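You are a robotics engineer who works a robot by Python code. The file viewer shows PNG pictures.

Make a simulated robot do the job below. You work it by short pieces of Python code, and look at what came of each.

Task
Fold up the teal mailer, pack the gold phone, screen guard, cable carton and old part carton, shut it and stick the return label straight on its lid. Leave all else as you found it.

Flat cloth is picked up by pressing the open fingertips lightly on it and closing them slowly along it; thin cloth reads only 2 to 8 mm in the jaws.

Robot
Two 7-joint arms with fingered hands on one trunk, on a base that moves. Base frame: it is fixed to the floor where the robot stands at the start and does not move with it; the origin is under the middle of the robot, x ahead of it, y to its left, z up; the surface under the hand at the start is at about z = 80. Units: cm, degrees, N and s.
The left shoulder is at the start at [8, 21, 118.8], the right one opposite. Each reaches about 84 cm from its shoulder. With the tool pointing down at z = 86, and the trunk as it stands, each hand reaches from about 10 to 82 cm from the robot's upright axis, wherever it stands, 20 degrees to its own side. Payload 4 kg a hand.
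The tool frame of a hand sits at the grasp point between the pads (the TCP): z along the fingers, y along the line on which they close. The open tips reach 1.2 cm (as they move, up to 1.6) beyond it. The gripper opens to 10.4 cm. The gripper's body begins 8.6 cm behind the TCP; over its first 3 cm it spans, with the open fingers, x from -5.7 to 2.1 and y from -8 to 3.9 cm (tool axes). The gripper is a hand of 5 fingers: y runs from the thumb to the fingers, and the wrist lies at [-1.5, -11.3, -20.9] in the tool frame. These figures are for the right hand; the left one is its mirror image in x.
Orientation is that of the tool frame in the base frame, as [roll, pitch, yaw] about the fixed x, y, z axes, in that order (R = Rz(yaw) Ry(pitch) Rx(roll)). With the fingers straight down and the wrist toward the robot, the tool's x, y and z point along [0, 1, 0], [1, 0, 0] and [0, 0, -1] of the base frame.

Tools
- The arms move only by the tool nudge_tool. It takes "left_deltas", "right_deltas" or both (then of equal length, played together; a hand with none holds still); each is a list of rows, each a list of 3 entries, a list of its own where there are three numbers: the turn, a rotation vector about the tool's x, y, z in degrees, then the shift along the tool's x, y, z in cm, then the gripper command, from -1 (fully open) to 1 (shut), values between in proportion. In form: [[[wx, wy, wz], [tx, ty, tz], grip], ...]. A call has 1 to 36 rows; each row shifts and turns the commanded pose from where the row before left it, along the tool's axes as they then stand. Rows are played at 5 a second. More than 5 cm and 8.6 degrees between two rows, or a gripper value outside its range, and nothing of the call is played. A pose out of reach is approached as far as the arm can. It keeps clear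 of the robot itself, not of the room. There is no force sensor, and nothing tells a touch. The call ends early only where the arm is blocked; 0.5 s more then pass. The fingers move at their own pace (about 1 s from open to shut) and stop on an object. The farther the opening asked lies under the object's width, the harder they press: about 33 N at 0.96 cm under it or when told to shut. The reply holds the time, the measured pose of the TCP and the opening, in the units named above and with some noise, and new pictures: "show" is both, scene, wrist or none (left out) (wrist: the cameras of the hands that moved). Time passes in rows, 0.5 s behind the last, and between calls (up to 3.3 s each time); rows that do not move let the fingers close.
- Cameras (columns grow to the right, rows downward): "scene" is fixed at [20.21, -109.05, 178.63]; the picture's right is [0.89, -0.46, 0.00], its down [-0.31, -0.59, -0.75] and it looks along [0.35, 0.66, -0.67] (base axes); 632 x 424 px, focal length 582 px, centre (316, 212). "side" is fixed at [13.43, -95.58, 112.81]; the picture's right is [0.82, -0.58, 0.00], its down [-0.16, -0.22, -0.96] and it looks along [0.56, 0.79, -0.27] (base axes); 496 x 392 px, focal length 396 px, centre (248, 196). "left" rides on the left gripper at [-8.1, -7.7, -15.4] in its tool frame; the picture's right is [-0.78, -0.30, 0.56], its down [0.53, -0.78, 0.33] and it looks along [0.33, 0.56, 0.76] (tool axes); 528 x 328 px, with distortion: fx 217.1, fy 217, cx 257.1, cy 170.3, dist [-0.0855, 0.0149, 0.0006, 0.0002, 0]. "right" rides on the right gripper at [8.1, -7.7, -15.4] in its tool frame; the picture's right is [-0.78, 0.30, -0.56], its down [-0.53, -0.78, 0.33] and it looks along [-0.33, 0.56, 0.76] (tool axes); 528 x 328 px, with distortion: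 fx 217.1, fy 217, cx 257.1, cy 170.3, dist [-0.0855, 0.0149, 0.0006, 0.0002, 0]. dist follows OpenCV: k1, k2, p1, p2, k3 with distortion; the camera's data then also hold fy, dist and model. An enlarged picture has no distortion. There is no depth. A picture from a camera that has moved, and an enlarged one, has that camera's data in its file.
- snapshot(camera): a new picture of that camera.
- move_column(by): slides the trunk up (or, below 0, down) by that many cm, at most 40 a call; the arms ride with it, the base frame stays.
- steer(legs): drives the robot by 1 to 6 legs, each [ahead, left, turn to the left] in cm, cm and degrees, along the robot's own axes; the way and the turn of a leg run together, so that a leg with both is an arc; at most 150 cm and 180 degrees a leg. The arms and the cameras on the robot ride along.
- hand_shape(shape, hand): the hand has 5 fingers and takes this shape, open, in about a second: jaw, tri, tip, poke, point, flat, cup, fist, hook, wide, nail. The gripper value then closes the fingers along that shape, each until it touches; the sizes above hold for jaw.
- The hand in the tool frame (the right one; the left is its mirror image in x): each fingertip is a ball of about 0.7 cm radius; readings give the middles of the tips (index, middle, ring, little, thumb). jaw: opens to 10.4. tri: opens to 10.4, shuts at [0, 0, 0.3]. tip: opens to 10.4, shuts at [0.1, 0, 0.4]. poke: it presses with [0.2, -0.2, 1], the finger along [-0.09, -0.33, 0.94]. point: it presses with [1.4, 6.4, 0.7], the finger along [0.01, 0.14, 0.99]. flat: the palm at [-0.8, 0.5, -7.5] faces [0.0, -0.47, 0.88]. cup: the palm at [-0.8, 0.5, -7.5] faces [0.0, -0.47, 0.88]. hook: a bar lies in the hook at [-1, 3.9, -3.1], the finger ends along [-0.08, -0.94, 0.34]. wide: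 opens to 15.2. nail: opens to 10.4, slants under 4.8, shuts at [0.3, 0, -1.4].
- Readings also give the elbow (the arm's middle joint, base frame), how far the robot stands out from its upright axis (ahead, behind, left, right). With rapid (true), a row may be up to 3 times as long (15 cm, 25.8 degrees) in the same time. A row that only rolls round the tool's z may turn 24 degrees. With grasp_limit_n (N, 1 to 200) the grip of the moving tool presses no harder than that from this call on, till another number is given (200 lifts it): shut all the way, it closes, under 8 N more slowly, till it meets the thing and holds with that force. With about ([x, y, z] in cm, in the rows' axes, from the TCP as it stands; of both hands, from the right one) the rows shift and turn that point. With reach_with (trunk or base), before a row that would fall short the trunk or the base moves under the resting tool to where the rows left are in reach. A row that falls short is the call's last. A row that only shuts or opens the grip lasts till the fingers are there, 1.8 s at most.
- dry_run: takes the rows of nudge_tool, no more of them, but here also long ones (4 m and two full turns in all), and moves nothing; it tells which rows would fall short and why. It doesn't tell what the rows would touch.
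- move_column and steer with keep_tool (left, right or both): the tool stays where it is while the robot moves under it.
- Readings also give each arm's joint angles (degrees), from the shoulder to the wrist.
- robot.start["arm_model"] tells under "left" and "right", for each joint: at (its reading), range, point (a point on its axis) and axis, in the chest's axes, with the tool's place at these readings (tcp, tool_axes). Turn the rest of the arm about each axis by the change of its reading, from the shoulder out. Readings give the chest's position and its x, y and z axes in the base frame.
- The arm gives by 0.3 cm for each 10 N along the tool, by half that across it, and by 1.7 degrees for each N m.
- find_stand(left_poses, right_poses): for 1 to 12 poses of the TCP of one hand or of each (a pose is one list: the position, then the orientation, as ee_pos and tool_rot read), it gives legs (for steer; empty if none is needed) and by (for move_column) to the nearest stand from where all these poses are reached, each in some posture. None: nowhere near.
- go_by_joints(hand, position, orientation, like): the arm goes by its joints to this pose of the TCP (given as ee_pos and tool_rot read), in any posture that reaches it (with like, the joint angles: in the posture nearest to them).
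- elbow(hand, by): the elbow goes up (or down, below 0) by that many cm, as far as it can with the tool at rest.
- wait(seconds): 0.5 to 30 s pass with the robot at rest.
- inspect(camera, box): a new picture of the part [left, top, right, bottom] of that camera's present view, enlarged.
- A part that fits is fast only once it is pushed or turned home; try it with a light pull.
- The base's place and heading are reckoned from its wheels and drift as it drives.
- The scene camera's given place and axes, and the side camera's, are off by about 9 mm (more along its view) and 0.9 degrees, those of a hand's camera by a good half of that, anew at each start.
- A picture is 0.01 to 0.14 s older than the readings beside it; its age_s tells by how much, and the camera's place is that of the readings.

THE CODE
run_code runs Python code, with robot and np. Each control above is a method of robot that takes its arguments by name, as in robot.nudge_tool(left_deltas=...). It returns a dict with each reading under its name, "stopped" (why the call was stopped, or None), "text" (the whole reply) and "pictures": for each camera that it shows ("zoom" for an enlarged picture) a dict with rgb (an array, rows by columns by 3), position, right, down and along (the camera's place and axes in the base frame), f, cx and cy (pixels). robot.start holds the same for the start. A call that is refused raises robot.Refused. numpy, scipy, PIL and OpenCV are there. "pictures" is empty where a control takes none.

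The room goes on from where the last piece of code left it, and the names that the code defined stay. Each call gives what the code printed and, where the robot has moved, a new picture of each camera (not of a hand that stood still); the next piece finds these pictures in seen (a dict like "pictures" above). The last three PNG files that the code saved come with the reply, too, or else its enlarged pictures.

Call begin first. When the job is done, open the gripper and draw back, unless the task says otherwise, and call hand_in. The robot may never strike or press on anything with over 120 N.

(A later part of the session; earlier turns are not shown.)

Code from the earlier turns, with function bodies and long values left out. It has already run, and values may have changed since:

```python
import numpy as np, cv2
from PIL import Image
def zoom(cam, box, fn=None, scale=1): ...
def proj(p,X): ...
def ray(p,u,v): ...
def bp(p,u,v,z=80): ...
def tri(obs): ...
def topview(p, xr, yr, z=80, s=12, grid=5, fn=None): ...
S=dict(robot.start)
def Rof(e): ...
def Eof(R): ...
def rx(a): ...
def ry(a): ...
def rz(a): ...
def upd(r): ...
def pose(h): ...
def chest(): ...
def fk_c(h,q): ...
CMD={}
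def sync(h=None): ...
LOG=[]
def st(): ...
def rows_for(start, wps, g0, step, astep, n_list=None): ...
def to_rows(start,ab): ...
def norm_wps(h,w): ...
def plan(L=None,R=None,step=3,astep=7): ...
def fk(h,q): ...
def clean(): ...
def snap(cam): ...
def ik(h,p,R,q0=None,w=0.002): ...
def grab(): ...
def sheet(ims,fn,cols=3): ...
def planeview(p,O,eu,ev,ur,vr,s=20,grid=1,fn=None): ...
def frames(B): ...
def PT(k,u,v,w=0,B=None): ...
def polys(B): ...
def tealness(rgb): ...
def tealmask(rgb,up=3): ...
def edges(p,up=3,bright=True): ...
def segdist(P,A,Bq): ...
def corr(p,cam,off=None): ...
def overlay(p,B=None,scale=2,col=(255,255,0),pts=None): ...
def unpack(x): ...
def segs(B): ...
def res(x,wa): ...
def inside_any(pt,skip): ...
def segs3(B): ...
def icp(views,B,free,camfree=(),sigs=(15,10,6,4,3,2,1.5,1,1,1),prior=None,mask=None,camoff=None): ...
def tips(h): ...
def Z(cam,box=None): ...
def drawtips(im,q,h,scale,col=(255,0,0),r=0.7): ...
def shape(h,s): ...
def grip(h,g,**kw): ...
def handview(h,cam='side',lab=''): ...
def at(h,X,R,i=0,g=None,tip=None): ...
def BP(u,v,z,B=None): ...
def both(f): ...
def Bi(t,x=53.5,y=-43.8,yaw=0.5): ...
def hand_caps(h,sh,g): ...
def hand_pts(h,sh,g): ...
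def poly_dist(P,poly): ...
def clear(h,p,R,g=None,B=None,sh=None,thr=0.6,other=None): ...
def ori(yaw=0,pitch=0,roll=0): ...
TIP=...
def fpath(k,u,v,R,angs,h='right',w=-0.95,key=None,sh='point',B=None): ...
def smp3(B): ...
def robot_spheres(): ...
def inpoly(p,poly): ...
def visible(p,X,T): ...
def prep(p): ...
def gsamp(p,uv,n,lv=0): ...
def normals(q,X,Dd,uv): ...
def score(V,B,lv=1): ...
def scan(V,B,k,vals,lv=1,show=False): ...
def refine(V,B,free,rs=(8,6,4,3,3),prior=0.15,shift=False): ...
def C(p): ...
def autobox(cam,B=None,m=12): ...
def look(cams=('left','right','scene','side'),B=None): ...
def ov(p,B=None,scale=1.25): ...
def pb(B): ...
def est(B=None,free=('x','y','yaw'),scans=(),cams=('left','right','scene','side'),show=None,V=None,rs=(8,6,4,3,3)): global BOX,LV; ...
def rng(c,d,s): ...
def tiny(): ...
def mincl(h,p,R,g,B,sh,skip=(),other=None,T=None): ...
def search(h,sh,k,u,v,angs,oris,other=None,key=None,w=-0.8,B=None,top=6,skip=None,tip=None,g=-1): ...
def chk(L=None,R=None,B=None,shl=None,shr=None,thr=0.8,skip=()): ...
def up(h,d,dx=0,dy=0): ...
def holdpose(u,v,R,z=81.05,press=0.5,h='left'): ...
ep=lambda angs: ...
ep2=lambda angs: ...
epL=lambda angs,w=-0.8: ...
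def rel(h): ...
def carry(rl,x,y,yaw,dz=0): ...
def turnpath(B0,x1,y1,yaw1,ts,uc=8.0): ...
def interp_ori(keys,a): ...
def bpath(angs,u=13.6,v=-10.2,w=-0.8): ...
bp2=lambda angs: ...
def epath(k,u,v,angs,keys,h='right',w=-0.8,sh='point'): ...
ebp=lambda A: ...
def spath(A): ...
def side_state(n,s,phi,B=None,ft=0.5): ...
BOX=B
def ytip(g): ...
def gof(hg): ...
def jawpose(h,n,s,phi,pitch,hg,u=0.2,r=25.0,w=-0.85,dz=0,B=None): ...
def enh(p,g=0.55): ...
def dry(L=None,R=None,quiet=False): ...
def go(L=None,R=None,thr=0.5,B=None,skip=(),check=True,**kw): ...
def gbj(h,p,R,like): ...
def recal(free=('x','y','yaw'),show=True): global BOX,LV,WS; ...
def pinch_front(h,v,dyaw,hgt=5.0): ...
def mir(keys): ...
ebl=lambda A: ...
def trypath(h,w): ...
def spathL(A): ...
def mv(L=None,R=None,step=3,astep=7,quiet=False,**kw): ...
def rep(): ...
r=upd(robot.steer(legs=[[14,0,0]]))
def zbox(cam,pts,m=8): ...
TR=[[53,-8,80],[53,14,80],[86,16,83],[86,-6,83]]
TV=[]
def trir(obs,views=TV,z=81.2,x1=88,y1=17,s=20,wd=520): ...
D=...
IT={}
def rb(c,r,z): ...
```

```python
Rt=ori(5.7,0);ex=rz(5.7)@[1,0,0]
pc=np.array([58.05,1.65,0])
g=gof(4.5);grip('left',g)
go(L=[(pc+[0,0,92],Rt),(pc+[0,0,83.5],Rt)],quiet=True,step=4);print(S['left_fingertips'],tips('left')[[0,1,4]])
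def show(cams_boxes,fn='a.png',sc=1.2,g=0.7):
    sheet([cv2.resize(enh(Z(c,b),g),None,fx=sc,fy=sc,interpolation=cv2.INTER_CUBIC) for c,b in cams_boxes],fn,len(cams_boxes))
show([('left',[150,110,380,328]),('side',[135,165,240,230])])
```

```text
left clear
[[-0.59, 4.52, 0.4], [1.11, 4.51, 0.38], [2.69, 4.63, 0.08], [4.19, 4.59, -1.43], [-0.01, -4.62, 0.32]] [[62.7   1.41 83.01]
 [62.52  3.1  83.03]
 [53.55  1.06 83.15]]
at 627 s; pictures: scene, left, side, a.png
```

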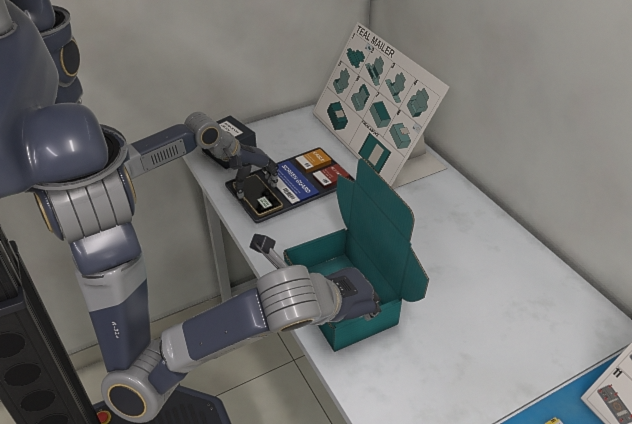

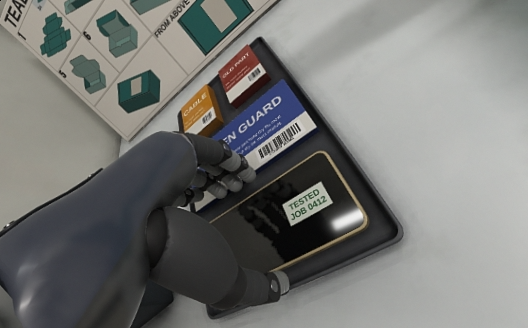

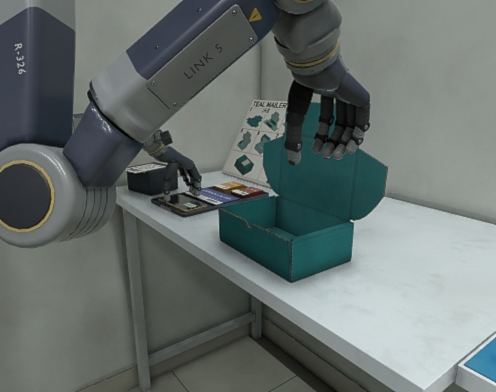

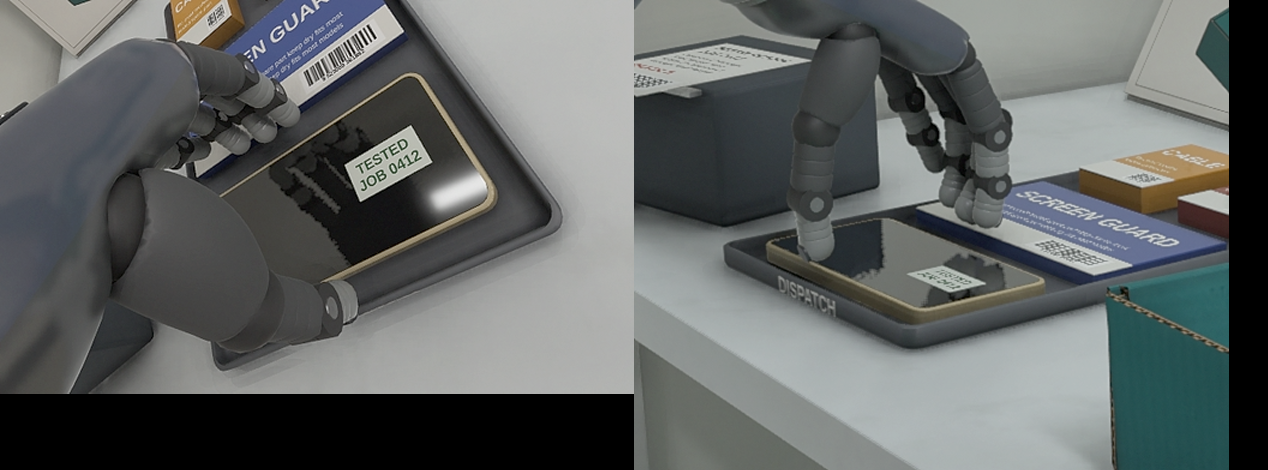

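```python
def lrep(h='left'): print(CMD[h][0],'err',pose(h)[0]-CMD[h][0],'tips',tips(h)[[0,1,4]].ravel(),S[h+'_opening'])
for z in (82.4,82.1): mv(L=(pc+[0,0,z],),quiet=True);lrep()
mv(L=(pc+0.45*ex+[0,0,82.05],),quiet=True,step=0.3);lrep()
mv(L=(pc+0.75*ex+[0,0,81.8],),quiet=True,step=0.3);lrep()
for z in (81.6,81.4): mv(L=(pc+0.8*ex+[0,0,z],),quiet=True);lrep()
show([('left',[150,110,380,328]),('side',[135,165,240,230])])
```

```text
[58.05  1.65 82.4 ] err [ 0.09 -0.14 -0.2 ] tips [62.69  1.38 81.77 62.51  3.07 81.79 53.54  1.03 81.91] 7.56
[58.05  1.65 82.1 ] err [ 0.25 -0.17  0.24] tips [62.85  1.35 81.91 62.67  3.04 81.94 53.7   1.   82.04] 7.56
[58.5   1.69 82.05] err [ 0.11 -0.06  0.17] tips [63.16  1.51 81.79 62.98  3.2  81.81 53.87  1.1  82.05] 7.53
[58.8   1.72 81.8 ] err [ 0.15 -0.04  0.22] tips [63.5   1.55 81.6  63.28  3.27 81.66 54.32  1.21 81.79] 7.62
[58.85  1.73 81.6 ] err [0.08 0.   0.08] tips [63.48  1.6  81.25 63.27  3.27 81.28 54.46  1.31 81.36] 7.42
[58.85  1.73 81.4 ] err [0.17 0.   0.24] tips [63.58  1.6  81.23 63.37  3.27 81.26 54.55  1.31 81.31] 7.41
at 631 s; pictures: scene, left, side, a.png
```

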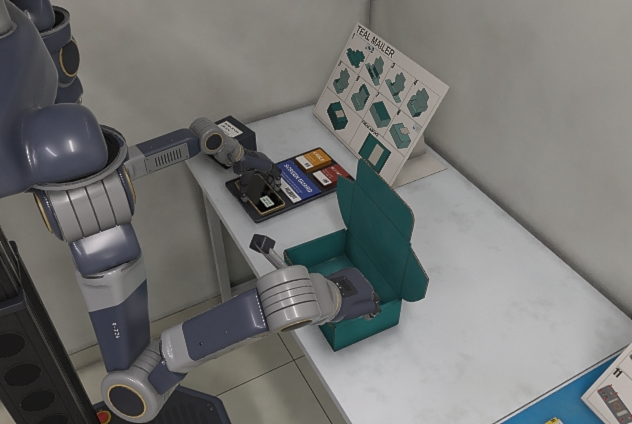

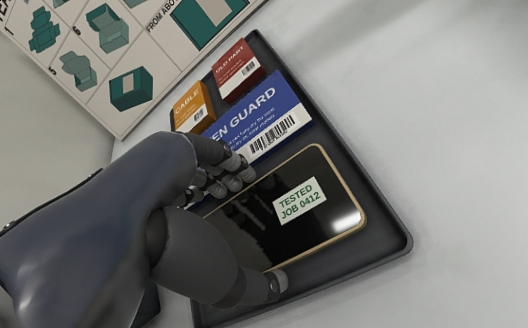

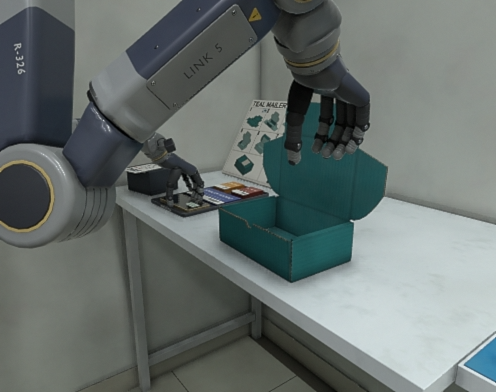

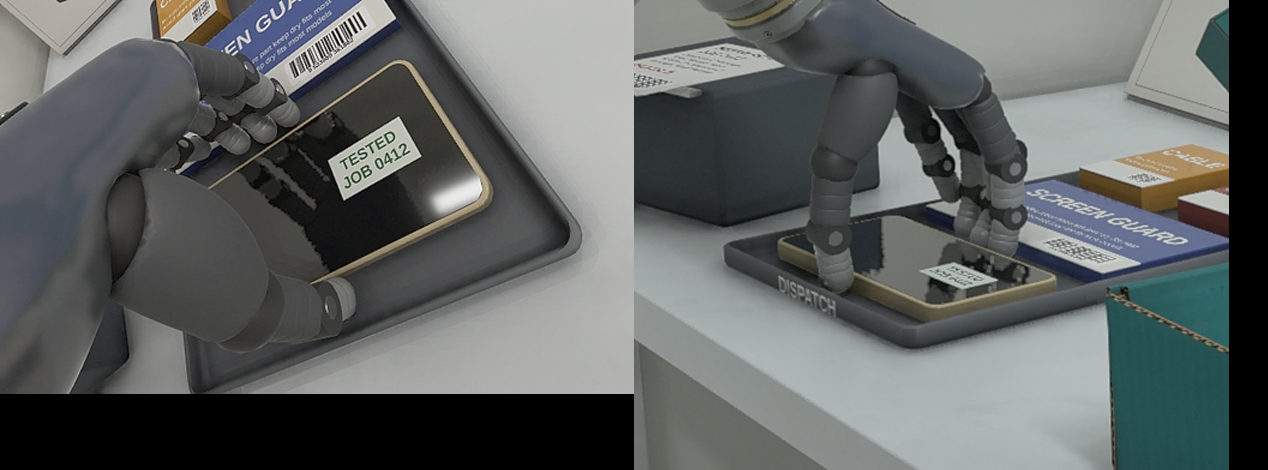

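```python
mv(L=(pc+0.75*ex+[0,0,81.55],),quiet=True)
grip('left',1,grasp_limit_n=15);upd(robot.wait(seconds=0.5));lrep();print(S['left_fingertips'])
mv(L=up('left',2.5),step=0.6,quiet=True);lrep()
show([('left',[150,110,400,328]),('side',[135,155,240,225])])
```

```text
[58.8   1.72 81.55] err [ 0.1  -0.08  0.12] tips [62.96  1.42 81.33 62.9   3.13 81.28 54.86  1.15 81.38] 6.62
[[-0.63, 4.02, 0.32], [1.08, 4.13, 0.37], [2.75, 3.91, 0.11], [4.3, 3.71, -1.3], [-0.08, -4.07, 0.31]]
[58.8   1.72 84.05] err [ 0.13 -0.18 -0.02] tips [63.11  1.36 83.62 62.93  3.03 83.64 54.89  1.05 83.74] 6.55
at 634 s; pictures: scene, left, side, a.png
```

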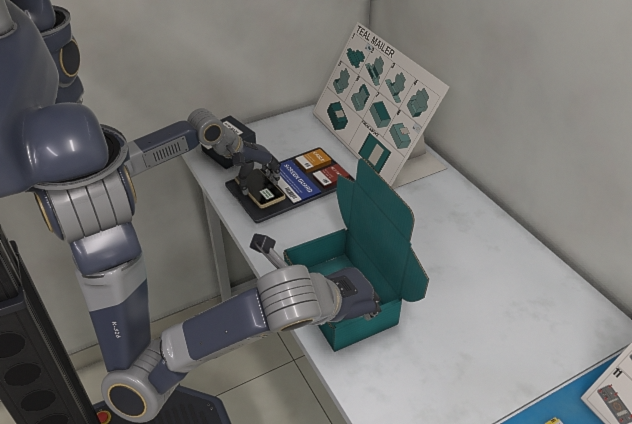

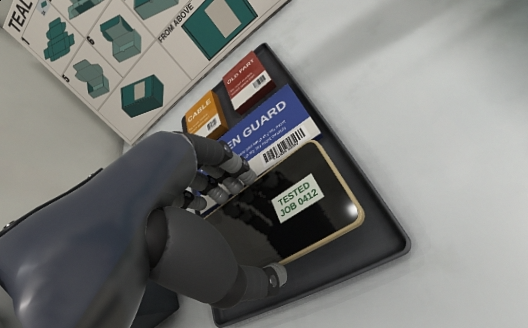

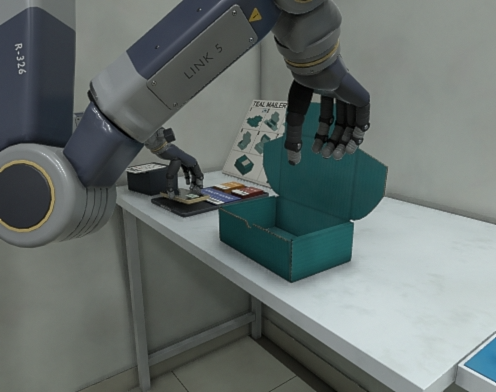

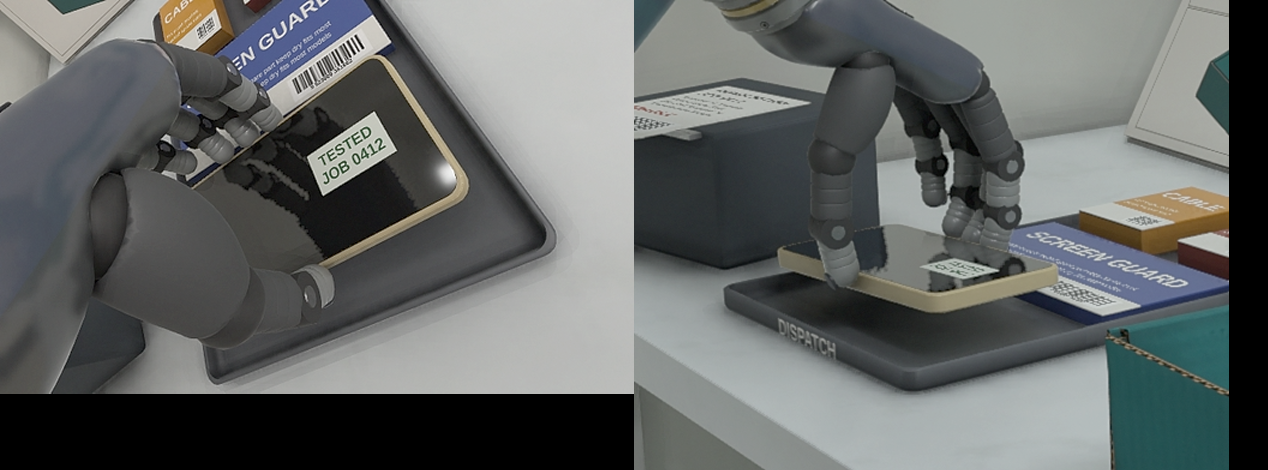

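```python
Rb_=ori(BOX['yaw'],0)
wl=[(pc+0.75*ex+[0,-2,90.5],Rt),(BP(0.3,0,90.5),Rb_),(BP(0.5,0,84),Rb_)]
wr=[(np.array([48,-62,105]),ori(10,5,15)),(np.array([48,-68,106]),ori(10,5,15)),(np.array([48,-68,106]),ori(10,5,15))]
go(L=wl,R=wr,step=2.5,quiet=True);lrep()
for z in (82.0,81.6,81.35): mv(L=(BP(0.5,0,z),),quiet=True,step=1.0);lrep()
show([('left',[150,110,400,328]),('scene',[275,190,420,355])])
```

```text
left clear
right clear
[ 62.04 -37.06  84.  ] err [ 0.24 -0.2  -0.16] tips [ 62.71 -38.02  83.5   62.71 -36.16  83.47  62.22 -37.11  83.61] 0.01
[ 62.04 -37.06  82.  ] err [ 0.18 -0.02 -0.07] tips [ 62.65 -37.84  81.59  62.65 -35.98  81.56  62.16 -36.93  81.7 ] 0.01
[ 62.04 -37.06  81.6 ] err [ 0.26 -0.1  -0.07] tips [ 62.73 -37.92  81.19  62.73 -36.06  81.16  62.24 -37.01  81.3 ] 0.01
[ 62.04 -37.06  81.35] err [ 0.31 -0.23  0.13] tips [ 62.79 -37.86  81.09  62.78 -36.19  81.11  62.29 -37.14  81.25] 0.01
at 642 s; pictures: scene, right, left, side, a.png
```

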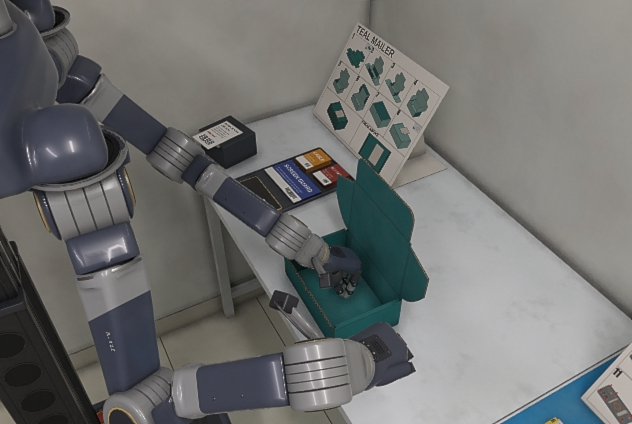

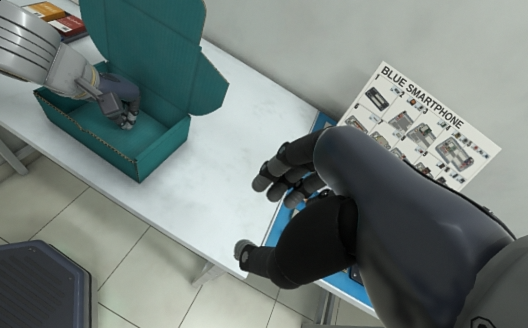

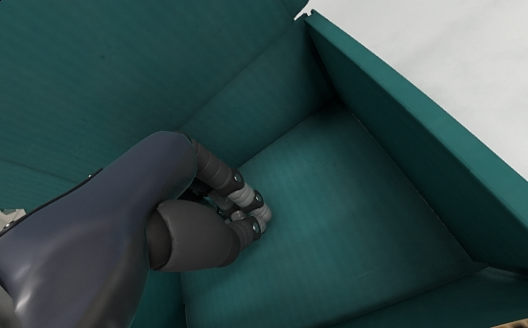

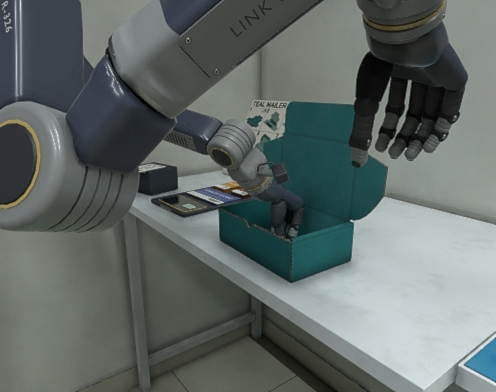

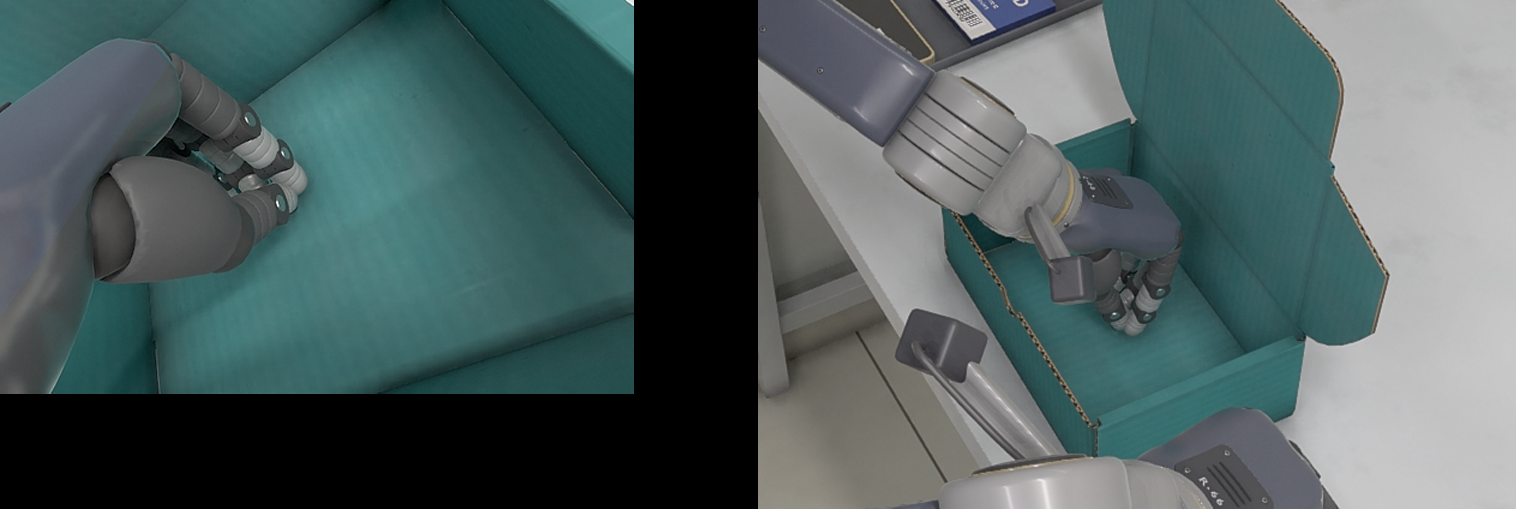

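```python
for l in LOG[-5:-3]: print(l['clock'],l['left_opening'],l['left_ee_pos'])
go(L=[up('left',10),(np.array([56,-10,96]),ori(0,0)),(np.array([55,18,98]),ori(0,0,-5),-0.5)],quiet=True,step=4,grasp_limit_n=200);upd(robot.wait(seconds=0.5))
TV=[zbox('left',[[52,-8,80],[52,12,80],[74,14,82],[74,-6,82]]),zbox('scene',[[52,-8,80],[52,12,80],[74,14,82],[74,-6,82]]),zbox('side',[[52,-8,80],[52,12,80],[64,14,82],[64,-6,82]])]
sheet([planeview(p,[0,0,81.5],[1,0,0],[0,1,0],(51,75),(-9,14),s=26) for p in TV[:2]],'a.png',2)
sheet([cv2.resize(enh(TV[2],0.7),None,fx=2,fy=2,interpolation=cv2.INTER_CUBIC)],'b.png',1)
```

```text
634.1 6.55 [58.93, 1.54, 84.03]
638.9 0.01 [62.28, -37.26, 83.84]
left clear
at 646 s; pictures: scene, left, side, a.png, b.png
```

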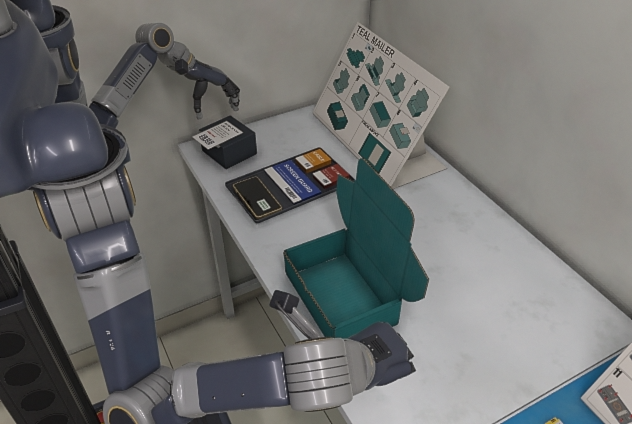

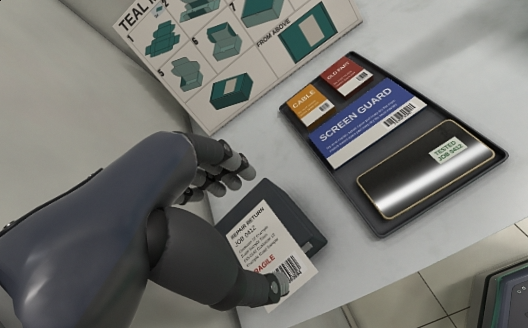

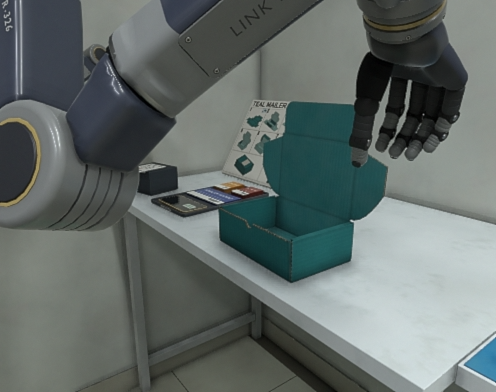

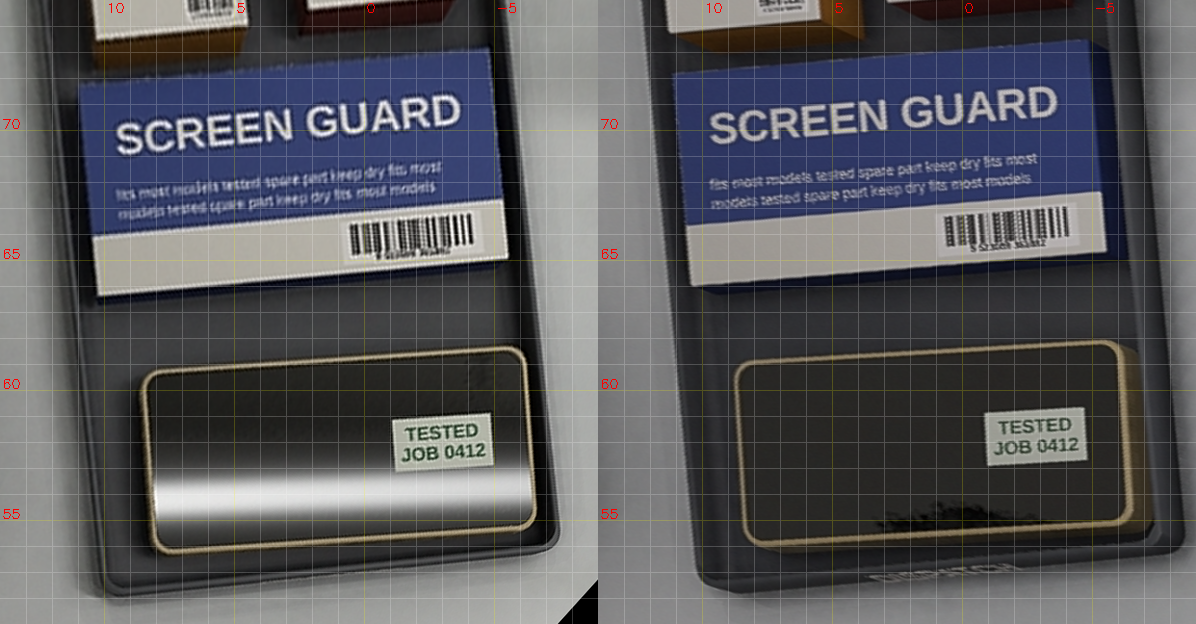

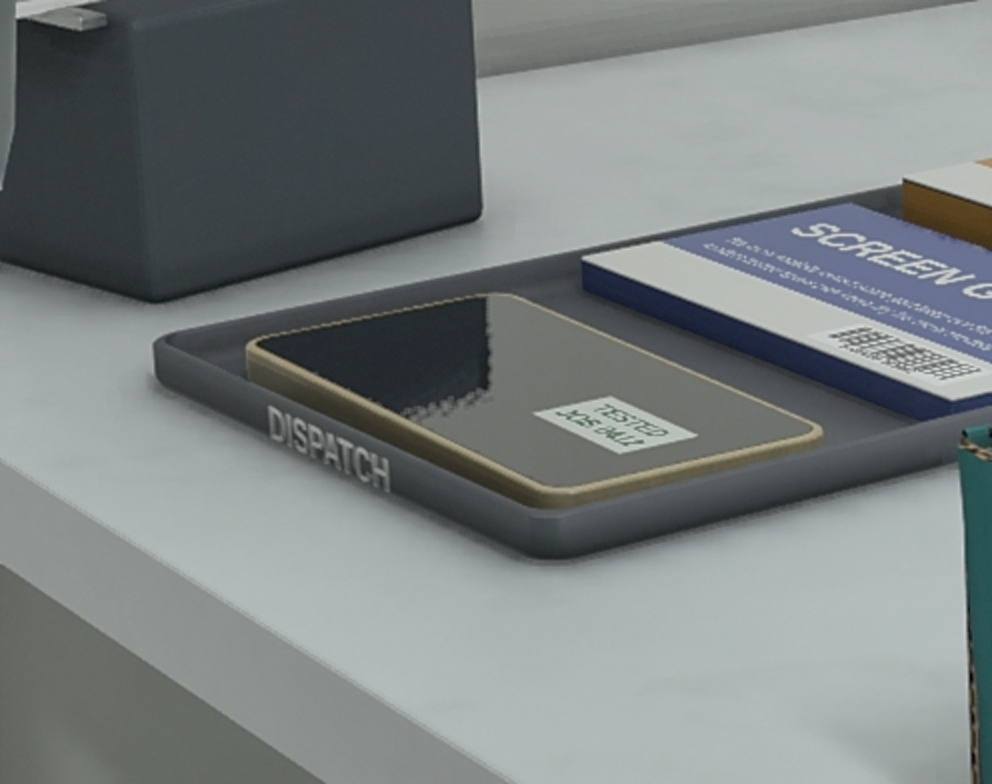

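```python
shape('left','tri');g=gof(4.55);grip('left',g)
pc=np.array([57.73,1.0,0]);Rt=ori(4.2,0.4);ex=rz(4.2)@[1,0,0]
go(L=[(pc+[0,0,92],Rt),(pc+[0,0,83.2],Rt)],quiet=True,step=4);print(S['left_fingertips']);lrep()
mv(L=(pc+0.05*ex+[0,0,82.25],),quiet=True);lrep()
mv(L=(pc+0.7*ex+[0,0,82.1],),quiet=True,step=0.3);lrep()
mv(L=(pc+1.15*ex+[0,0,81.75],),quiet=True,step=0.3);lrep()
for z in (81.55,81.4): mv(L=(pc+1.25*ex+[0,0,z],),quiet=True);lrep()
show([('left',[150,110,380,328]),('side',[135,165,240,230])])
```

```text
left clear
[[-0.92, 4.48, 0.44], [0.91, 4.7, 0.42], [2.55, -0.71, -5.52], [3.53, -0.88, -6.22], [0.01, -4.68, 0.33]]
[57.73  1.   83.2 ] err [ 0.11 -0.17 -0.09] tips [62.38  0.26 82.69 62.46  2.1  82.71 53.17  0.48 82.76] 7.79
[57.78  1.   82.25] err [ 0.09 -0.07 -0.12] tips [62.41  0.36 81.7  62.49  2.2  81.73 53.2   0.58 81.78] 7.79
[58.43  1.05 82.1 ] err [ 0.06 -0.07  0.04] tips [63.03  0.4  81.7  63.11  2.24 81.72 53.7   0.55 81.87] 7.82
[58.88  1.08 81.75] err [ 0.01 -0.11  0.22] tips [63.42  0.4  81.5  63.5   2.24 81.53 54.02  0.66 81.83] 7.72
[58.98  1.09 81.55] err [ 0.05 -0.07  0.48] tips [63.56  0.45 81.55 63.64  2.3  81.57 54.19  0.75 81.75] 7.87
[58.98  1.09 81.4 ] err [ 0.04 -0.07  0.62] tips [63.55  0.45 81.52 63.63  2.3  81.54 54.18  0.75 81.76] 7.98
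at 655 s; pictures: scene, left, side, a.png
```

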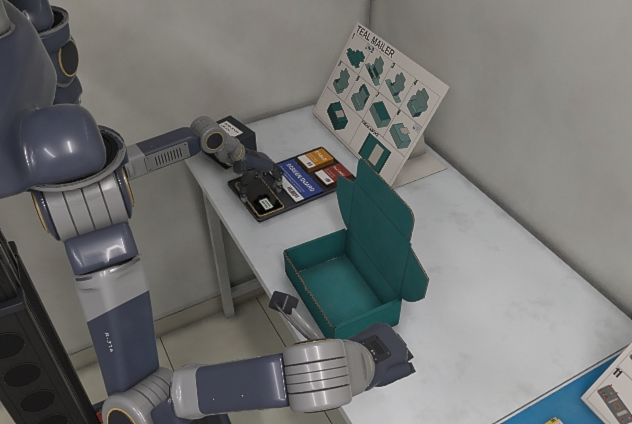

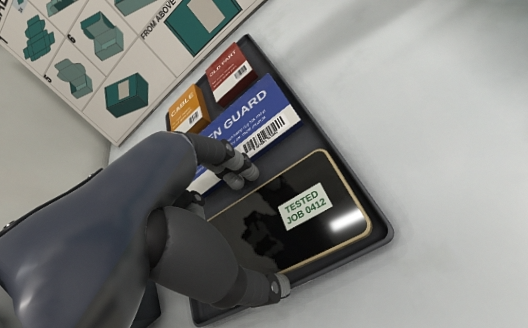

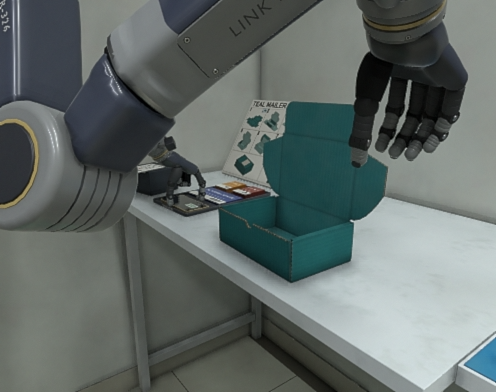

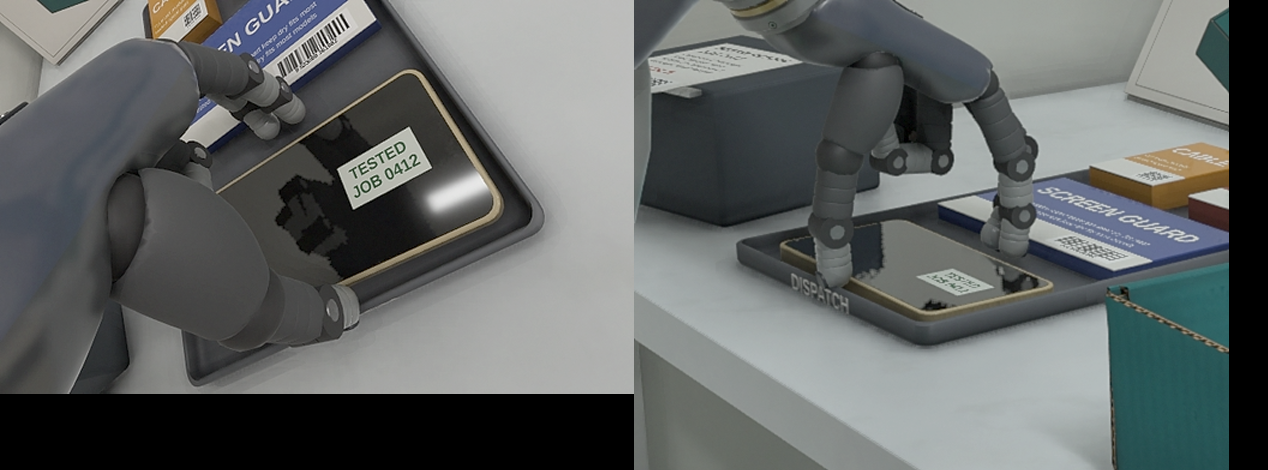

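```python
p1=pc+1.25*ex
mv(L=(p1+[0,0,82.2],),quiet=True)
mv(L=(p1+[0,0,81.75],ori(4.2,-3.5)),quiet=True,astep=2);lrep()
mv(L=(p1+0.45*ex+[0,0,81.72],ori(4.2,-3.5),gof(4.1)),quiet=True,step=0.5,grasp_limit_n=12);upd(robot.wait(seconds=0.5));lrep()
show([('left',[150,110,380,328]),('side',[135,165,240,230])])
```

```text
[58.98  1.09 81.75] err [ 0.22 -0.17  0.23] tips [63.86  0.38 81.29 63.78  2.19 81.28 54.52  0.54 81.95] 8.02
[59.43  1.12 81.72] err [ 0.26 -0.1   0.16] tips [63.77  0.4  81.22 63.49  2.27 81.27 55.67  0.63 81.85] 6.46
at 658 s; pictures: scene, left, side, a.png
```

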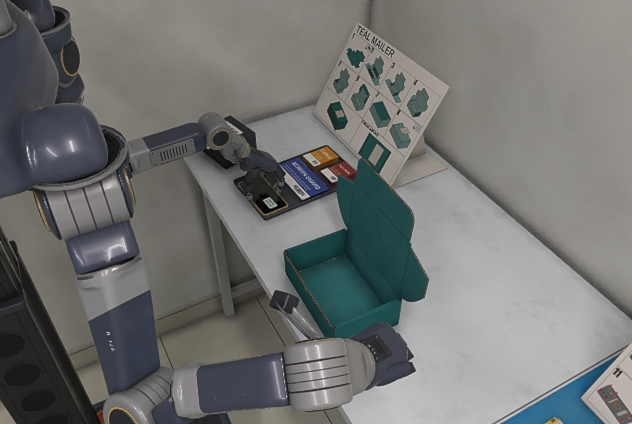

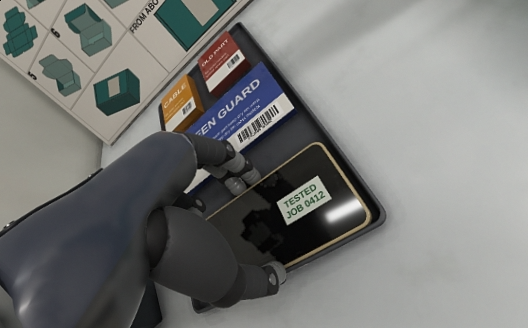

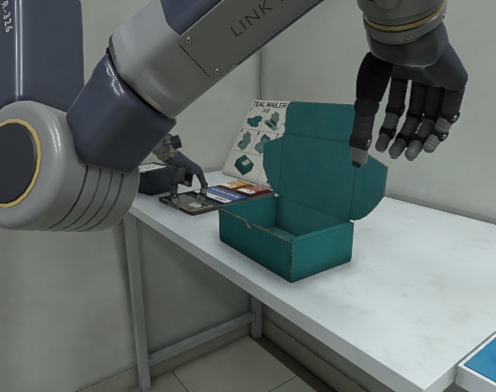

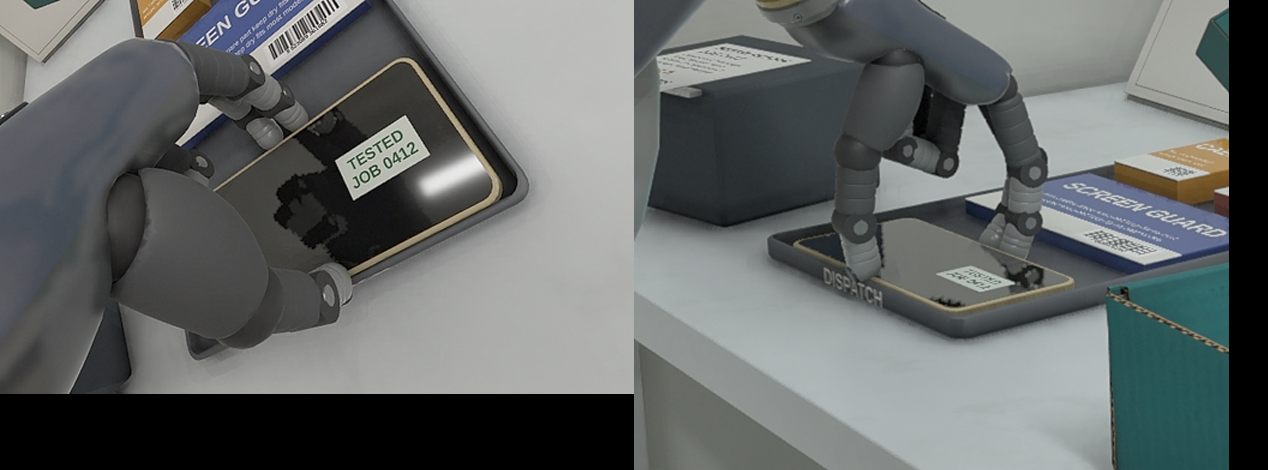

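```python
mv(L=up('left',0.8),quiet=True);grip('left',gof(4.5),grasp_limit_n=200)
go(L=[up('left',5),(np.array([56,18,98]),ori(0,0,-5))],quiet=True,step=4);upd(robot.wait(seconds=0.5))
def trayview(z=81.5):
    global TV
    TV=[zbox('left',[[52,-10,80],[52,12,80],[87,14,82],[87,-6,82]])]
    sheet([planeview(TV[0],[0,0,z],[1,0,0],[0,1,0],(51,89),(-11,15),s=22)],'a.png',1)
trayview()
```

```text
left clear
at 662 s; pictures: scene, left, side, a.png
```

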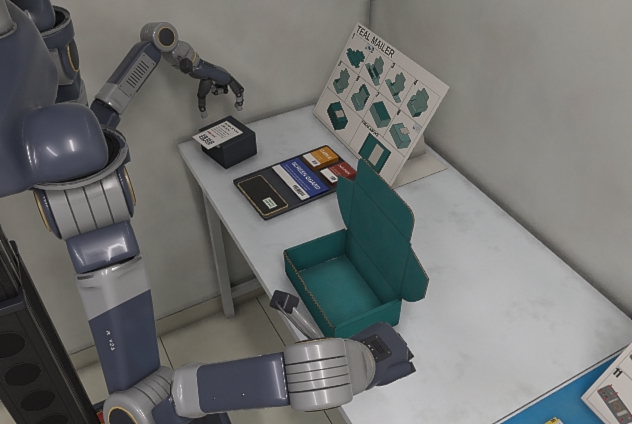

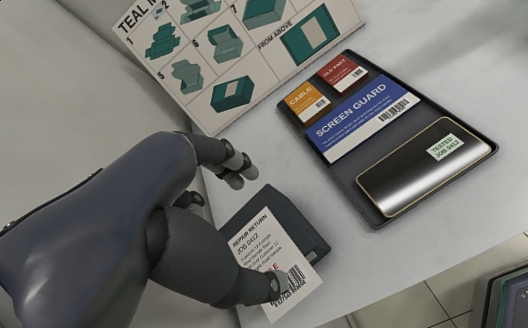

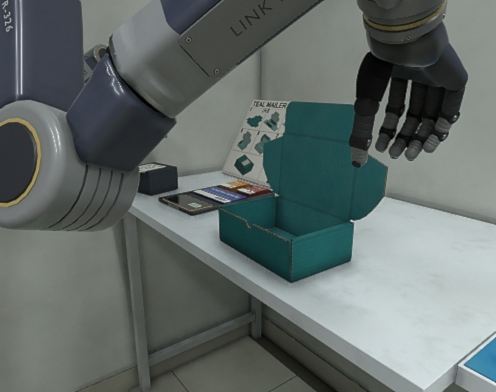

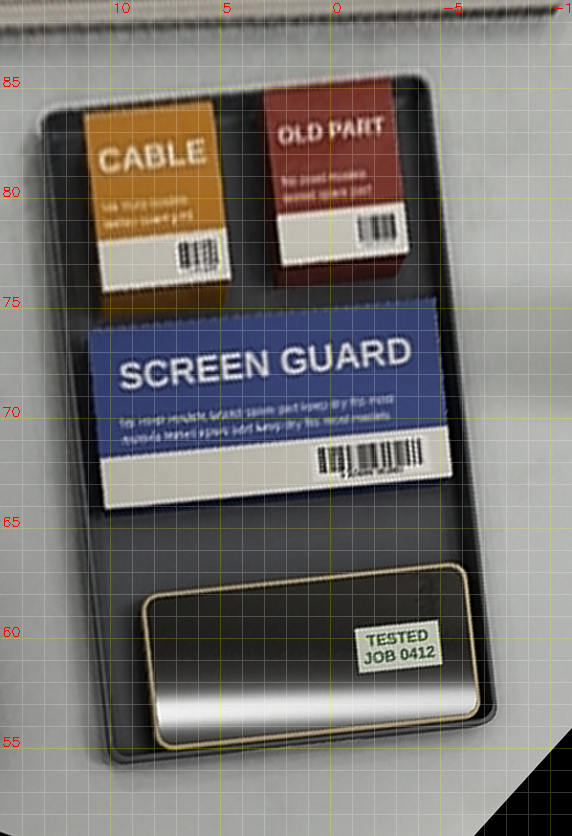

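```python
ex=rz(6)@[1,0,0];p1=np.array([59.15,0.9,0])+2.0*ex;Rq=ori(6,-7)
grip('left',gof(4.15))
go(L=[(p1+[0,0,92],Rq),(p1+[0,0,83],Rq)],quiet=True,step=4)
for z in (82.4,82.1,81.8): mv(L=(p1+[0,0,z],),quiet=True);lrep()
mv(L=[(p1-0.45*ex+[0,0,81.78],ori(6,-7.8),gof(3.7)),(p1-0.9*ex+[0,0,81.76],ori(6,-8.8),gof(3.25))],quiet=True,step=0.5,grasp_limit_n=15);upd(robot.wait(seconds=0.5));lrep()
show([('left',[150,110,400,328]),('side',[135,165,240,230])])
```

```text
left clear
[61.14  1.11 82.4 ] err [ 0.11 -0.01  0.12] tips [65.37  0.69 81.64 65.15  2.37 81.65 57.07  0.72 82.73] 7.02
[61.14  1.11 82.1 ] err [ 0.14 -0.06  0.09] tips [65.4   0.64 81.31 65.18  2.32 81.32 57.1   0.67 82.4 ] 7.02
[61.14  1.11 81.8 ] err [ 0.2  -0.07  0.27] tips [65.46  0.62 81.21 65.25  2.3  81.22 57.16  0.67 82.26] 7.01
[60.24  1.01 81.76] err [ 0.3  -0.09  0.35] tips [63.53  0.36 81.32 63.25  2.06 81.44 58.26  0.51 82.25] 4.38
at 668 s; pictures: scene, left, side, a.png
```

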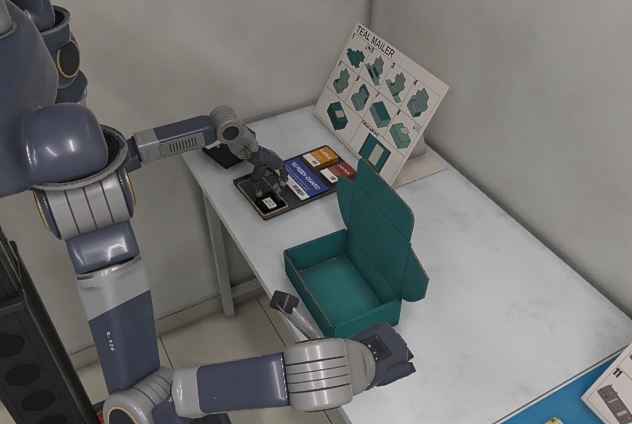

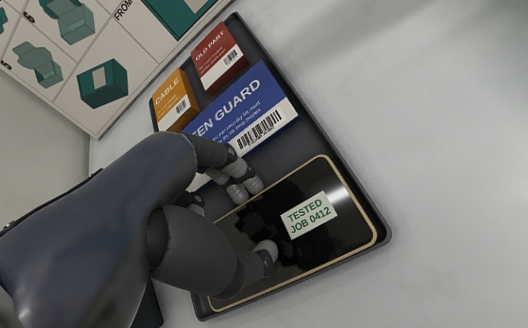

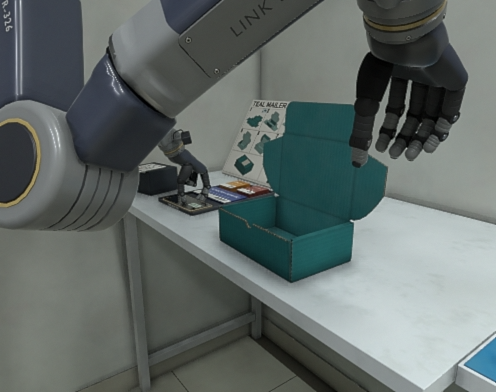

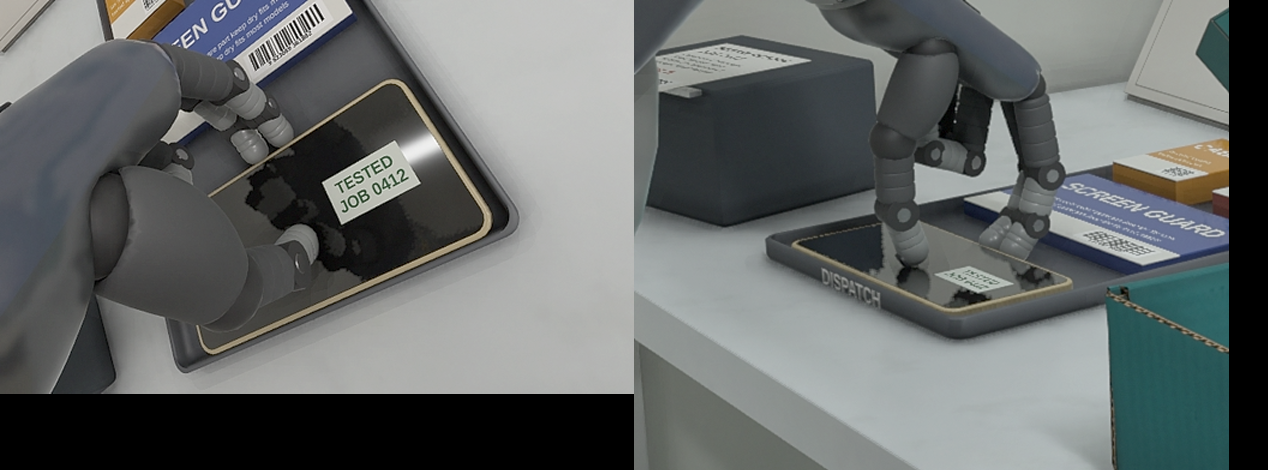

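```python
mv(L=up('left',0.7),quiet=True);grip('left',gof(4.6),grasp_limit_n=200);upd(robot.wait(seconds=0.5))
ft=(np.array(S['left_fingertips'][0])+np.array(S['left_fingertips'][1]))/2;print(ft)
Rq=ori(6,-14);f0=np.array([59.15,0.9,0])+4.7*ex
mv(L=[at('left',f0+[0,0,82.0],Rq,tip=ft),at('left',f0+[0,0,81.33],Rq,tip=ft)],quiet=True,astep=3);lrep()
mv(L=[at('left',f0-3.3*ex+[0,0,81.33],Rq,tip=ft)],quiet=True,step=0.5);lrep()
mv(L=[at('left',f0-2.8*ex+[0,0,81.5],Rq,tip=ft),at('left',f0-2.8*ex+[0,0,88],Rq,tip=ft),(np.array([56,18,98]),ori(0,0,-5))],quiet=True,step=3);upd(robot.wait(seconds=0.5))
trayview()
```

```text
[0.03 4.59 0.43]
[59.5   0.91 82.86] err [ 0.23 -0.08  0.08] tips [64.2   0.42 81.37 63.9   2.24 81.44 55.2   0.37 83.81] 7.68
[56.22  0.56 82.86] err [ 0.21 -0.15 -0.04] tips [60.9   0.   81.26 60.6   1.82 81.33 51.9  -0.05 83.68] 7.63
at 676 s; pictures: scene, left, side, a.png
```

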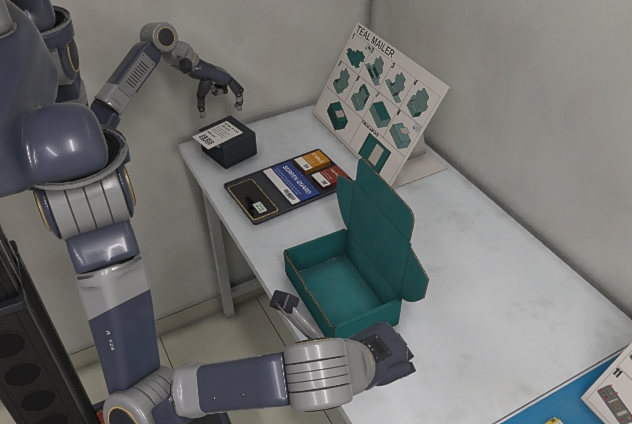

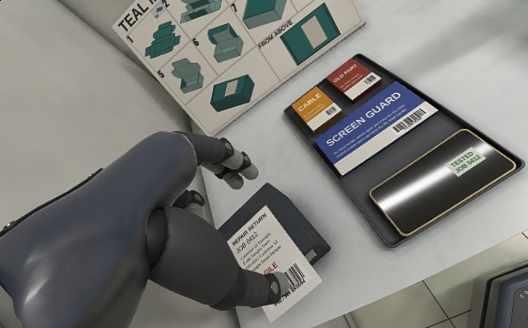

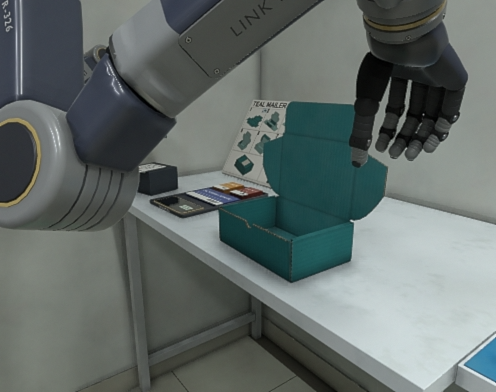

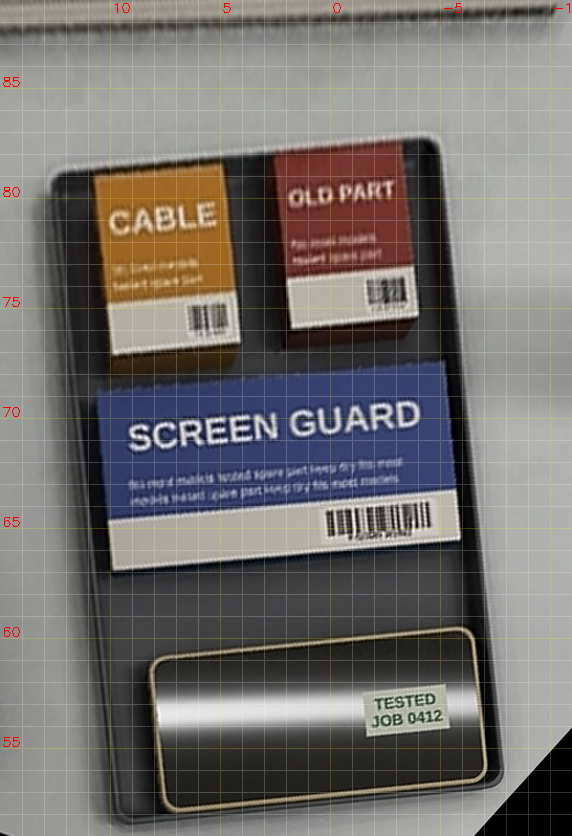

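```python
import inspect as _i
st()
print(TIP)
print(BOX)
trayview()
```

```text
left tri [56.07 17.99 97.96] [-180.     4.9   90.1] op 7.62 err [ 0.07 -0.01 -0.04] [0.1 0.  0.1] q [ 74  27 -39  98  39 -86 -23] elb [ 21   9 103]
right jaw [ 48.22 -68.11 105.98] [174.9 -15.  101.4] op 4.04 err [ 0.22 -0.11 -0.02] [0.  0.1 0.1] q [  89   36  -35   97   68 -103  -31] elb [ 18 -62 106]
{('point', 'right'): array([1.36, 5.77, 0.31]), ('point', 'left'): array([-1.36,  5.77,  0.31]), ('poke', 'right'): array([0.28, 0.08, 0.35]), ('poke', 'left'): array([-0.25,  0.03,  0.35]), ('tip', 'right'): array([0.  , 5.84, 0.22]), ('tip', 'left'): array([0.  , 5.84, 0.22])}
{'x': 61.548777190633466, 'y': -37.05998258797158, 'z': 80.2, 'yaw': 0.3081863648067675, 'roll': 0, 'pitch': 0, 'sc': 0.9871398244605477, 'F': 89.15119136915418, 'B': 88.42712865492862, 'lid': -1.8294209515898692, 'tuck': 0, 'eFL': 90, 'eBL': 90, 'SL': 90, 'TL': 90.0, 'IL': 90.0, 'DL': 0, 'eFR': 90, 'eBR': 90, 'SR': 90, 'TR': 90, 'IR': 90, 'DR': 0}
at 676 s; pictures: a.png
```

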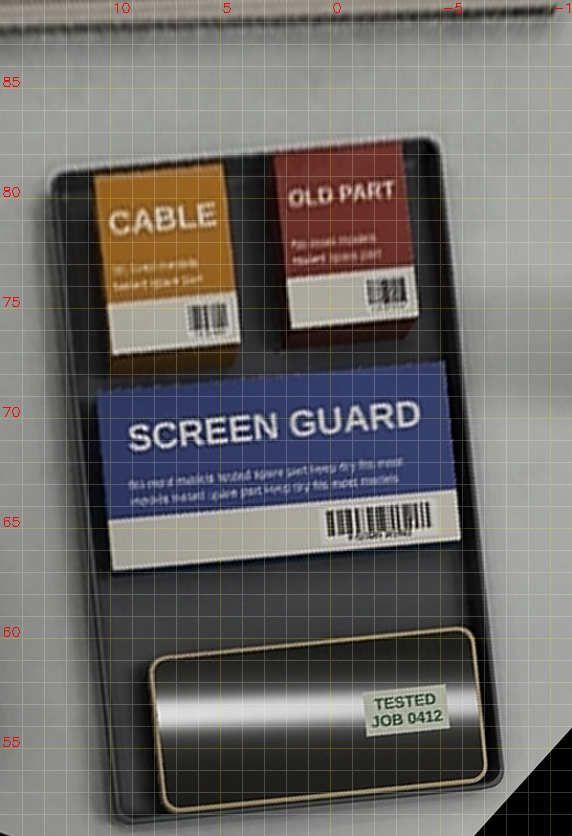

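```python
p=Z('scene'); Image.fromarray(cv2.resize(p['rgb'],None,fx=2,fy=2,interpolation=cv2.INTER_CUBIC)).save('a.png')
p=Z('side'); Image.fromarray(cv2.resize(p['rgb'],None,fx=2,fy=2,interpolation=cv2.INTER_CUBIC)).save('b.png')
p=Z('left'); Image.fromarray(cv2.resize(p['rgb'],None,fx=2,fy=2,interpolation=cv2.INTER_CUBIC)).save('c.png')
print(S['left_fingertips'])
print([k for k in S])
```

```text
[[-0.88, 4.49, 0.38], [0.95, 4.53, 0.42], [2.52, -0.73, -5.51], [3.62, -0.82, -6.23], [0.03, -4.63, 0.26]]
['stopped', 'text', 'clock', 'left_ee_pos', 'left_tool_rot', 'left_opening', 'left_shape', 'left_fingertips', 'left_joint angles', 'left_elbow', 'right_ee_pos', 'right_tool_rot', 'right_opening', 'right_shape', 'right_fingertips', 'right_joint angles', 'right_elbow', 'trunk travel left (down, up)', 'robot x, y, heading', 'stands out', 'chest position', 'chest axes', 'pictures', 'arm_model', "left joints allow a turn about the tool's z of", "right joints allow a turn about the tool's z of", 'left hand out of reach, approached as far as the arm can', 'right hand out of reach, approached as far as the arm can', 'stopped in row 3 (right hand)', 'stopped in row 1 (left hand)']
at 676 s; pictures: a.png, b.png, c.png
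```

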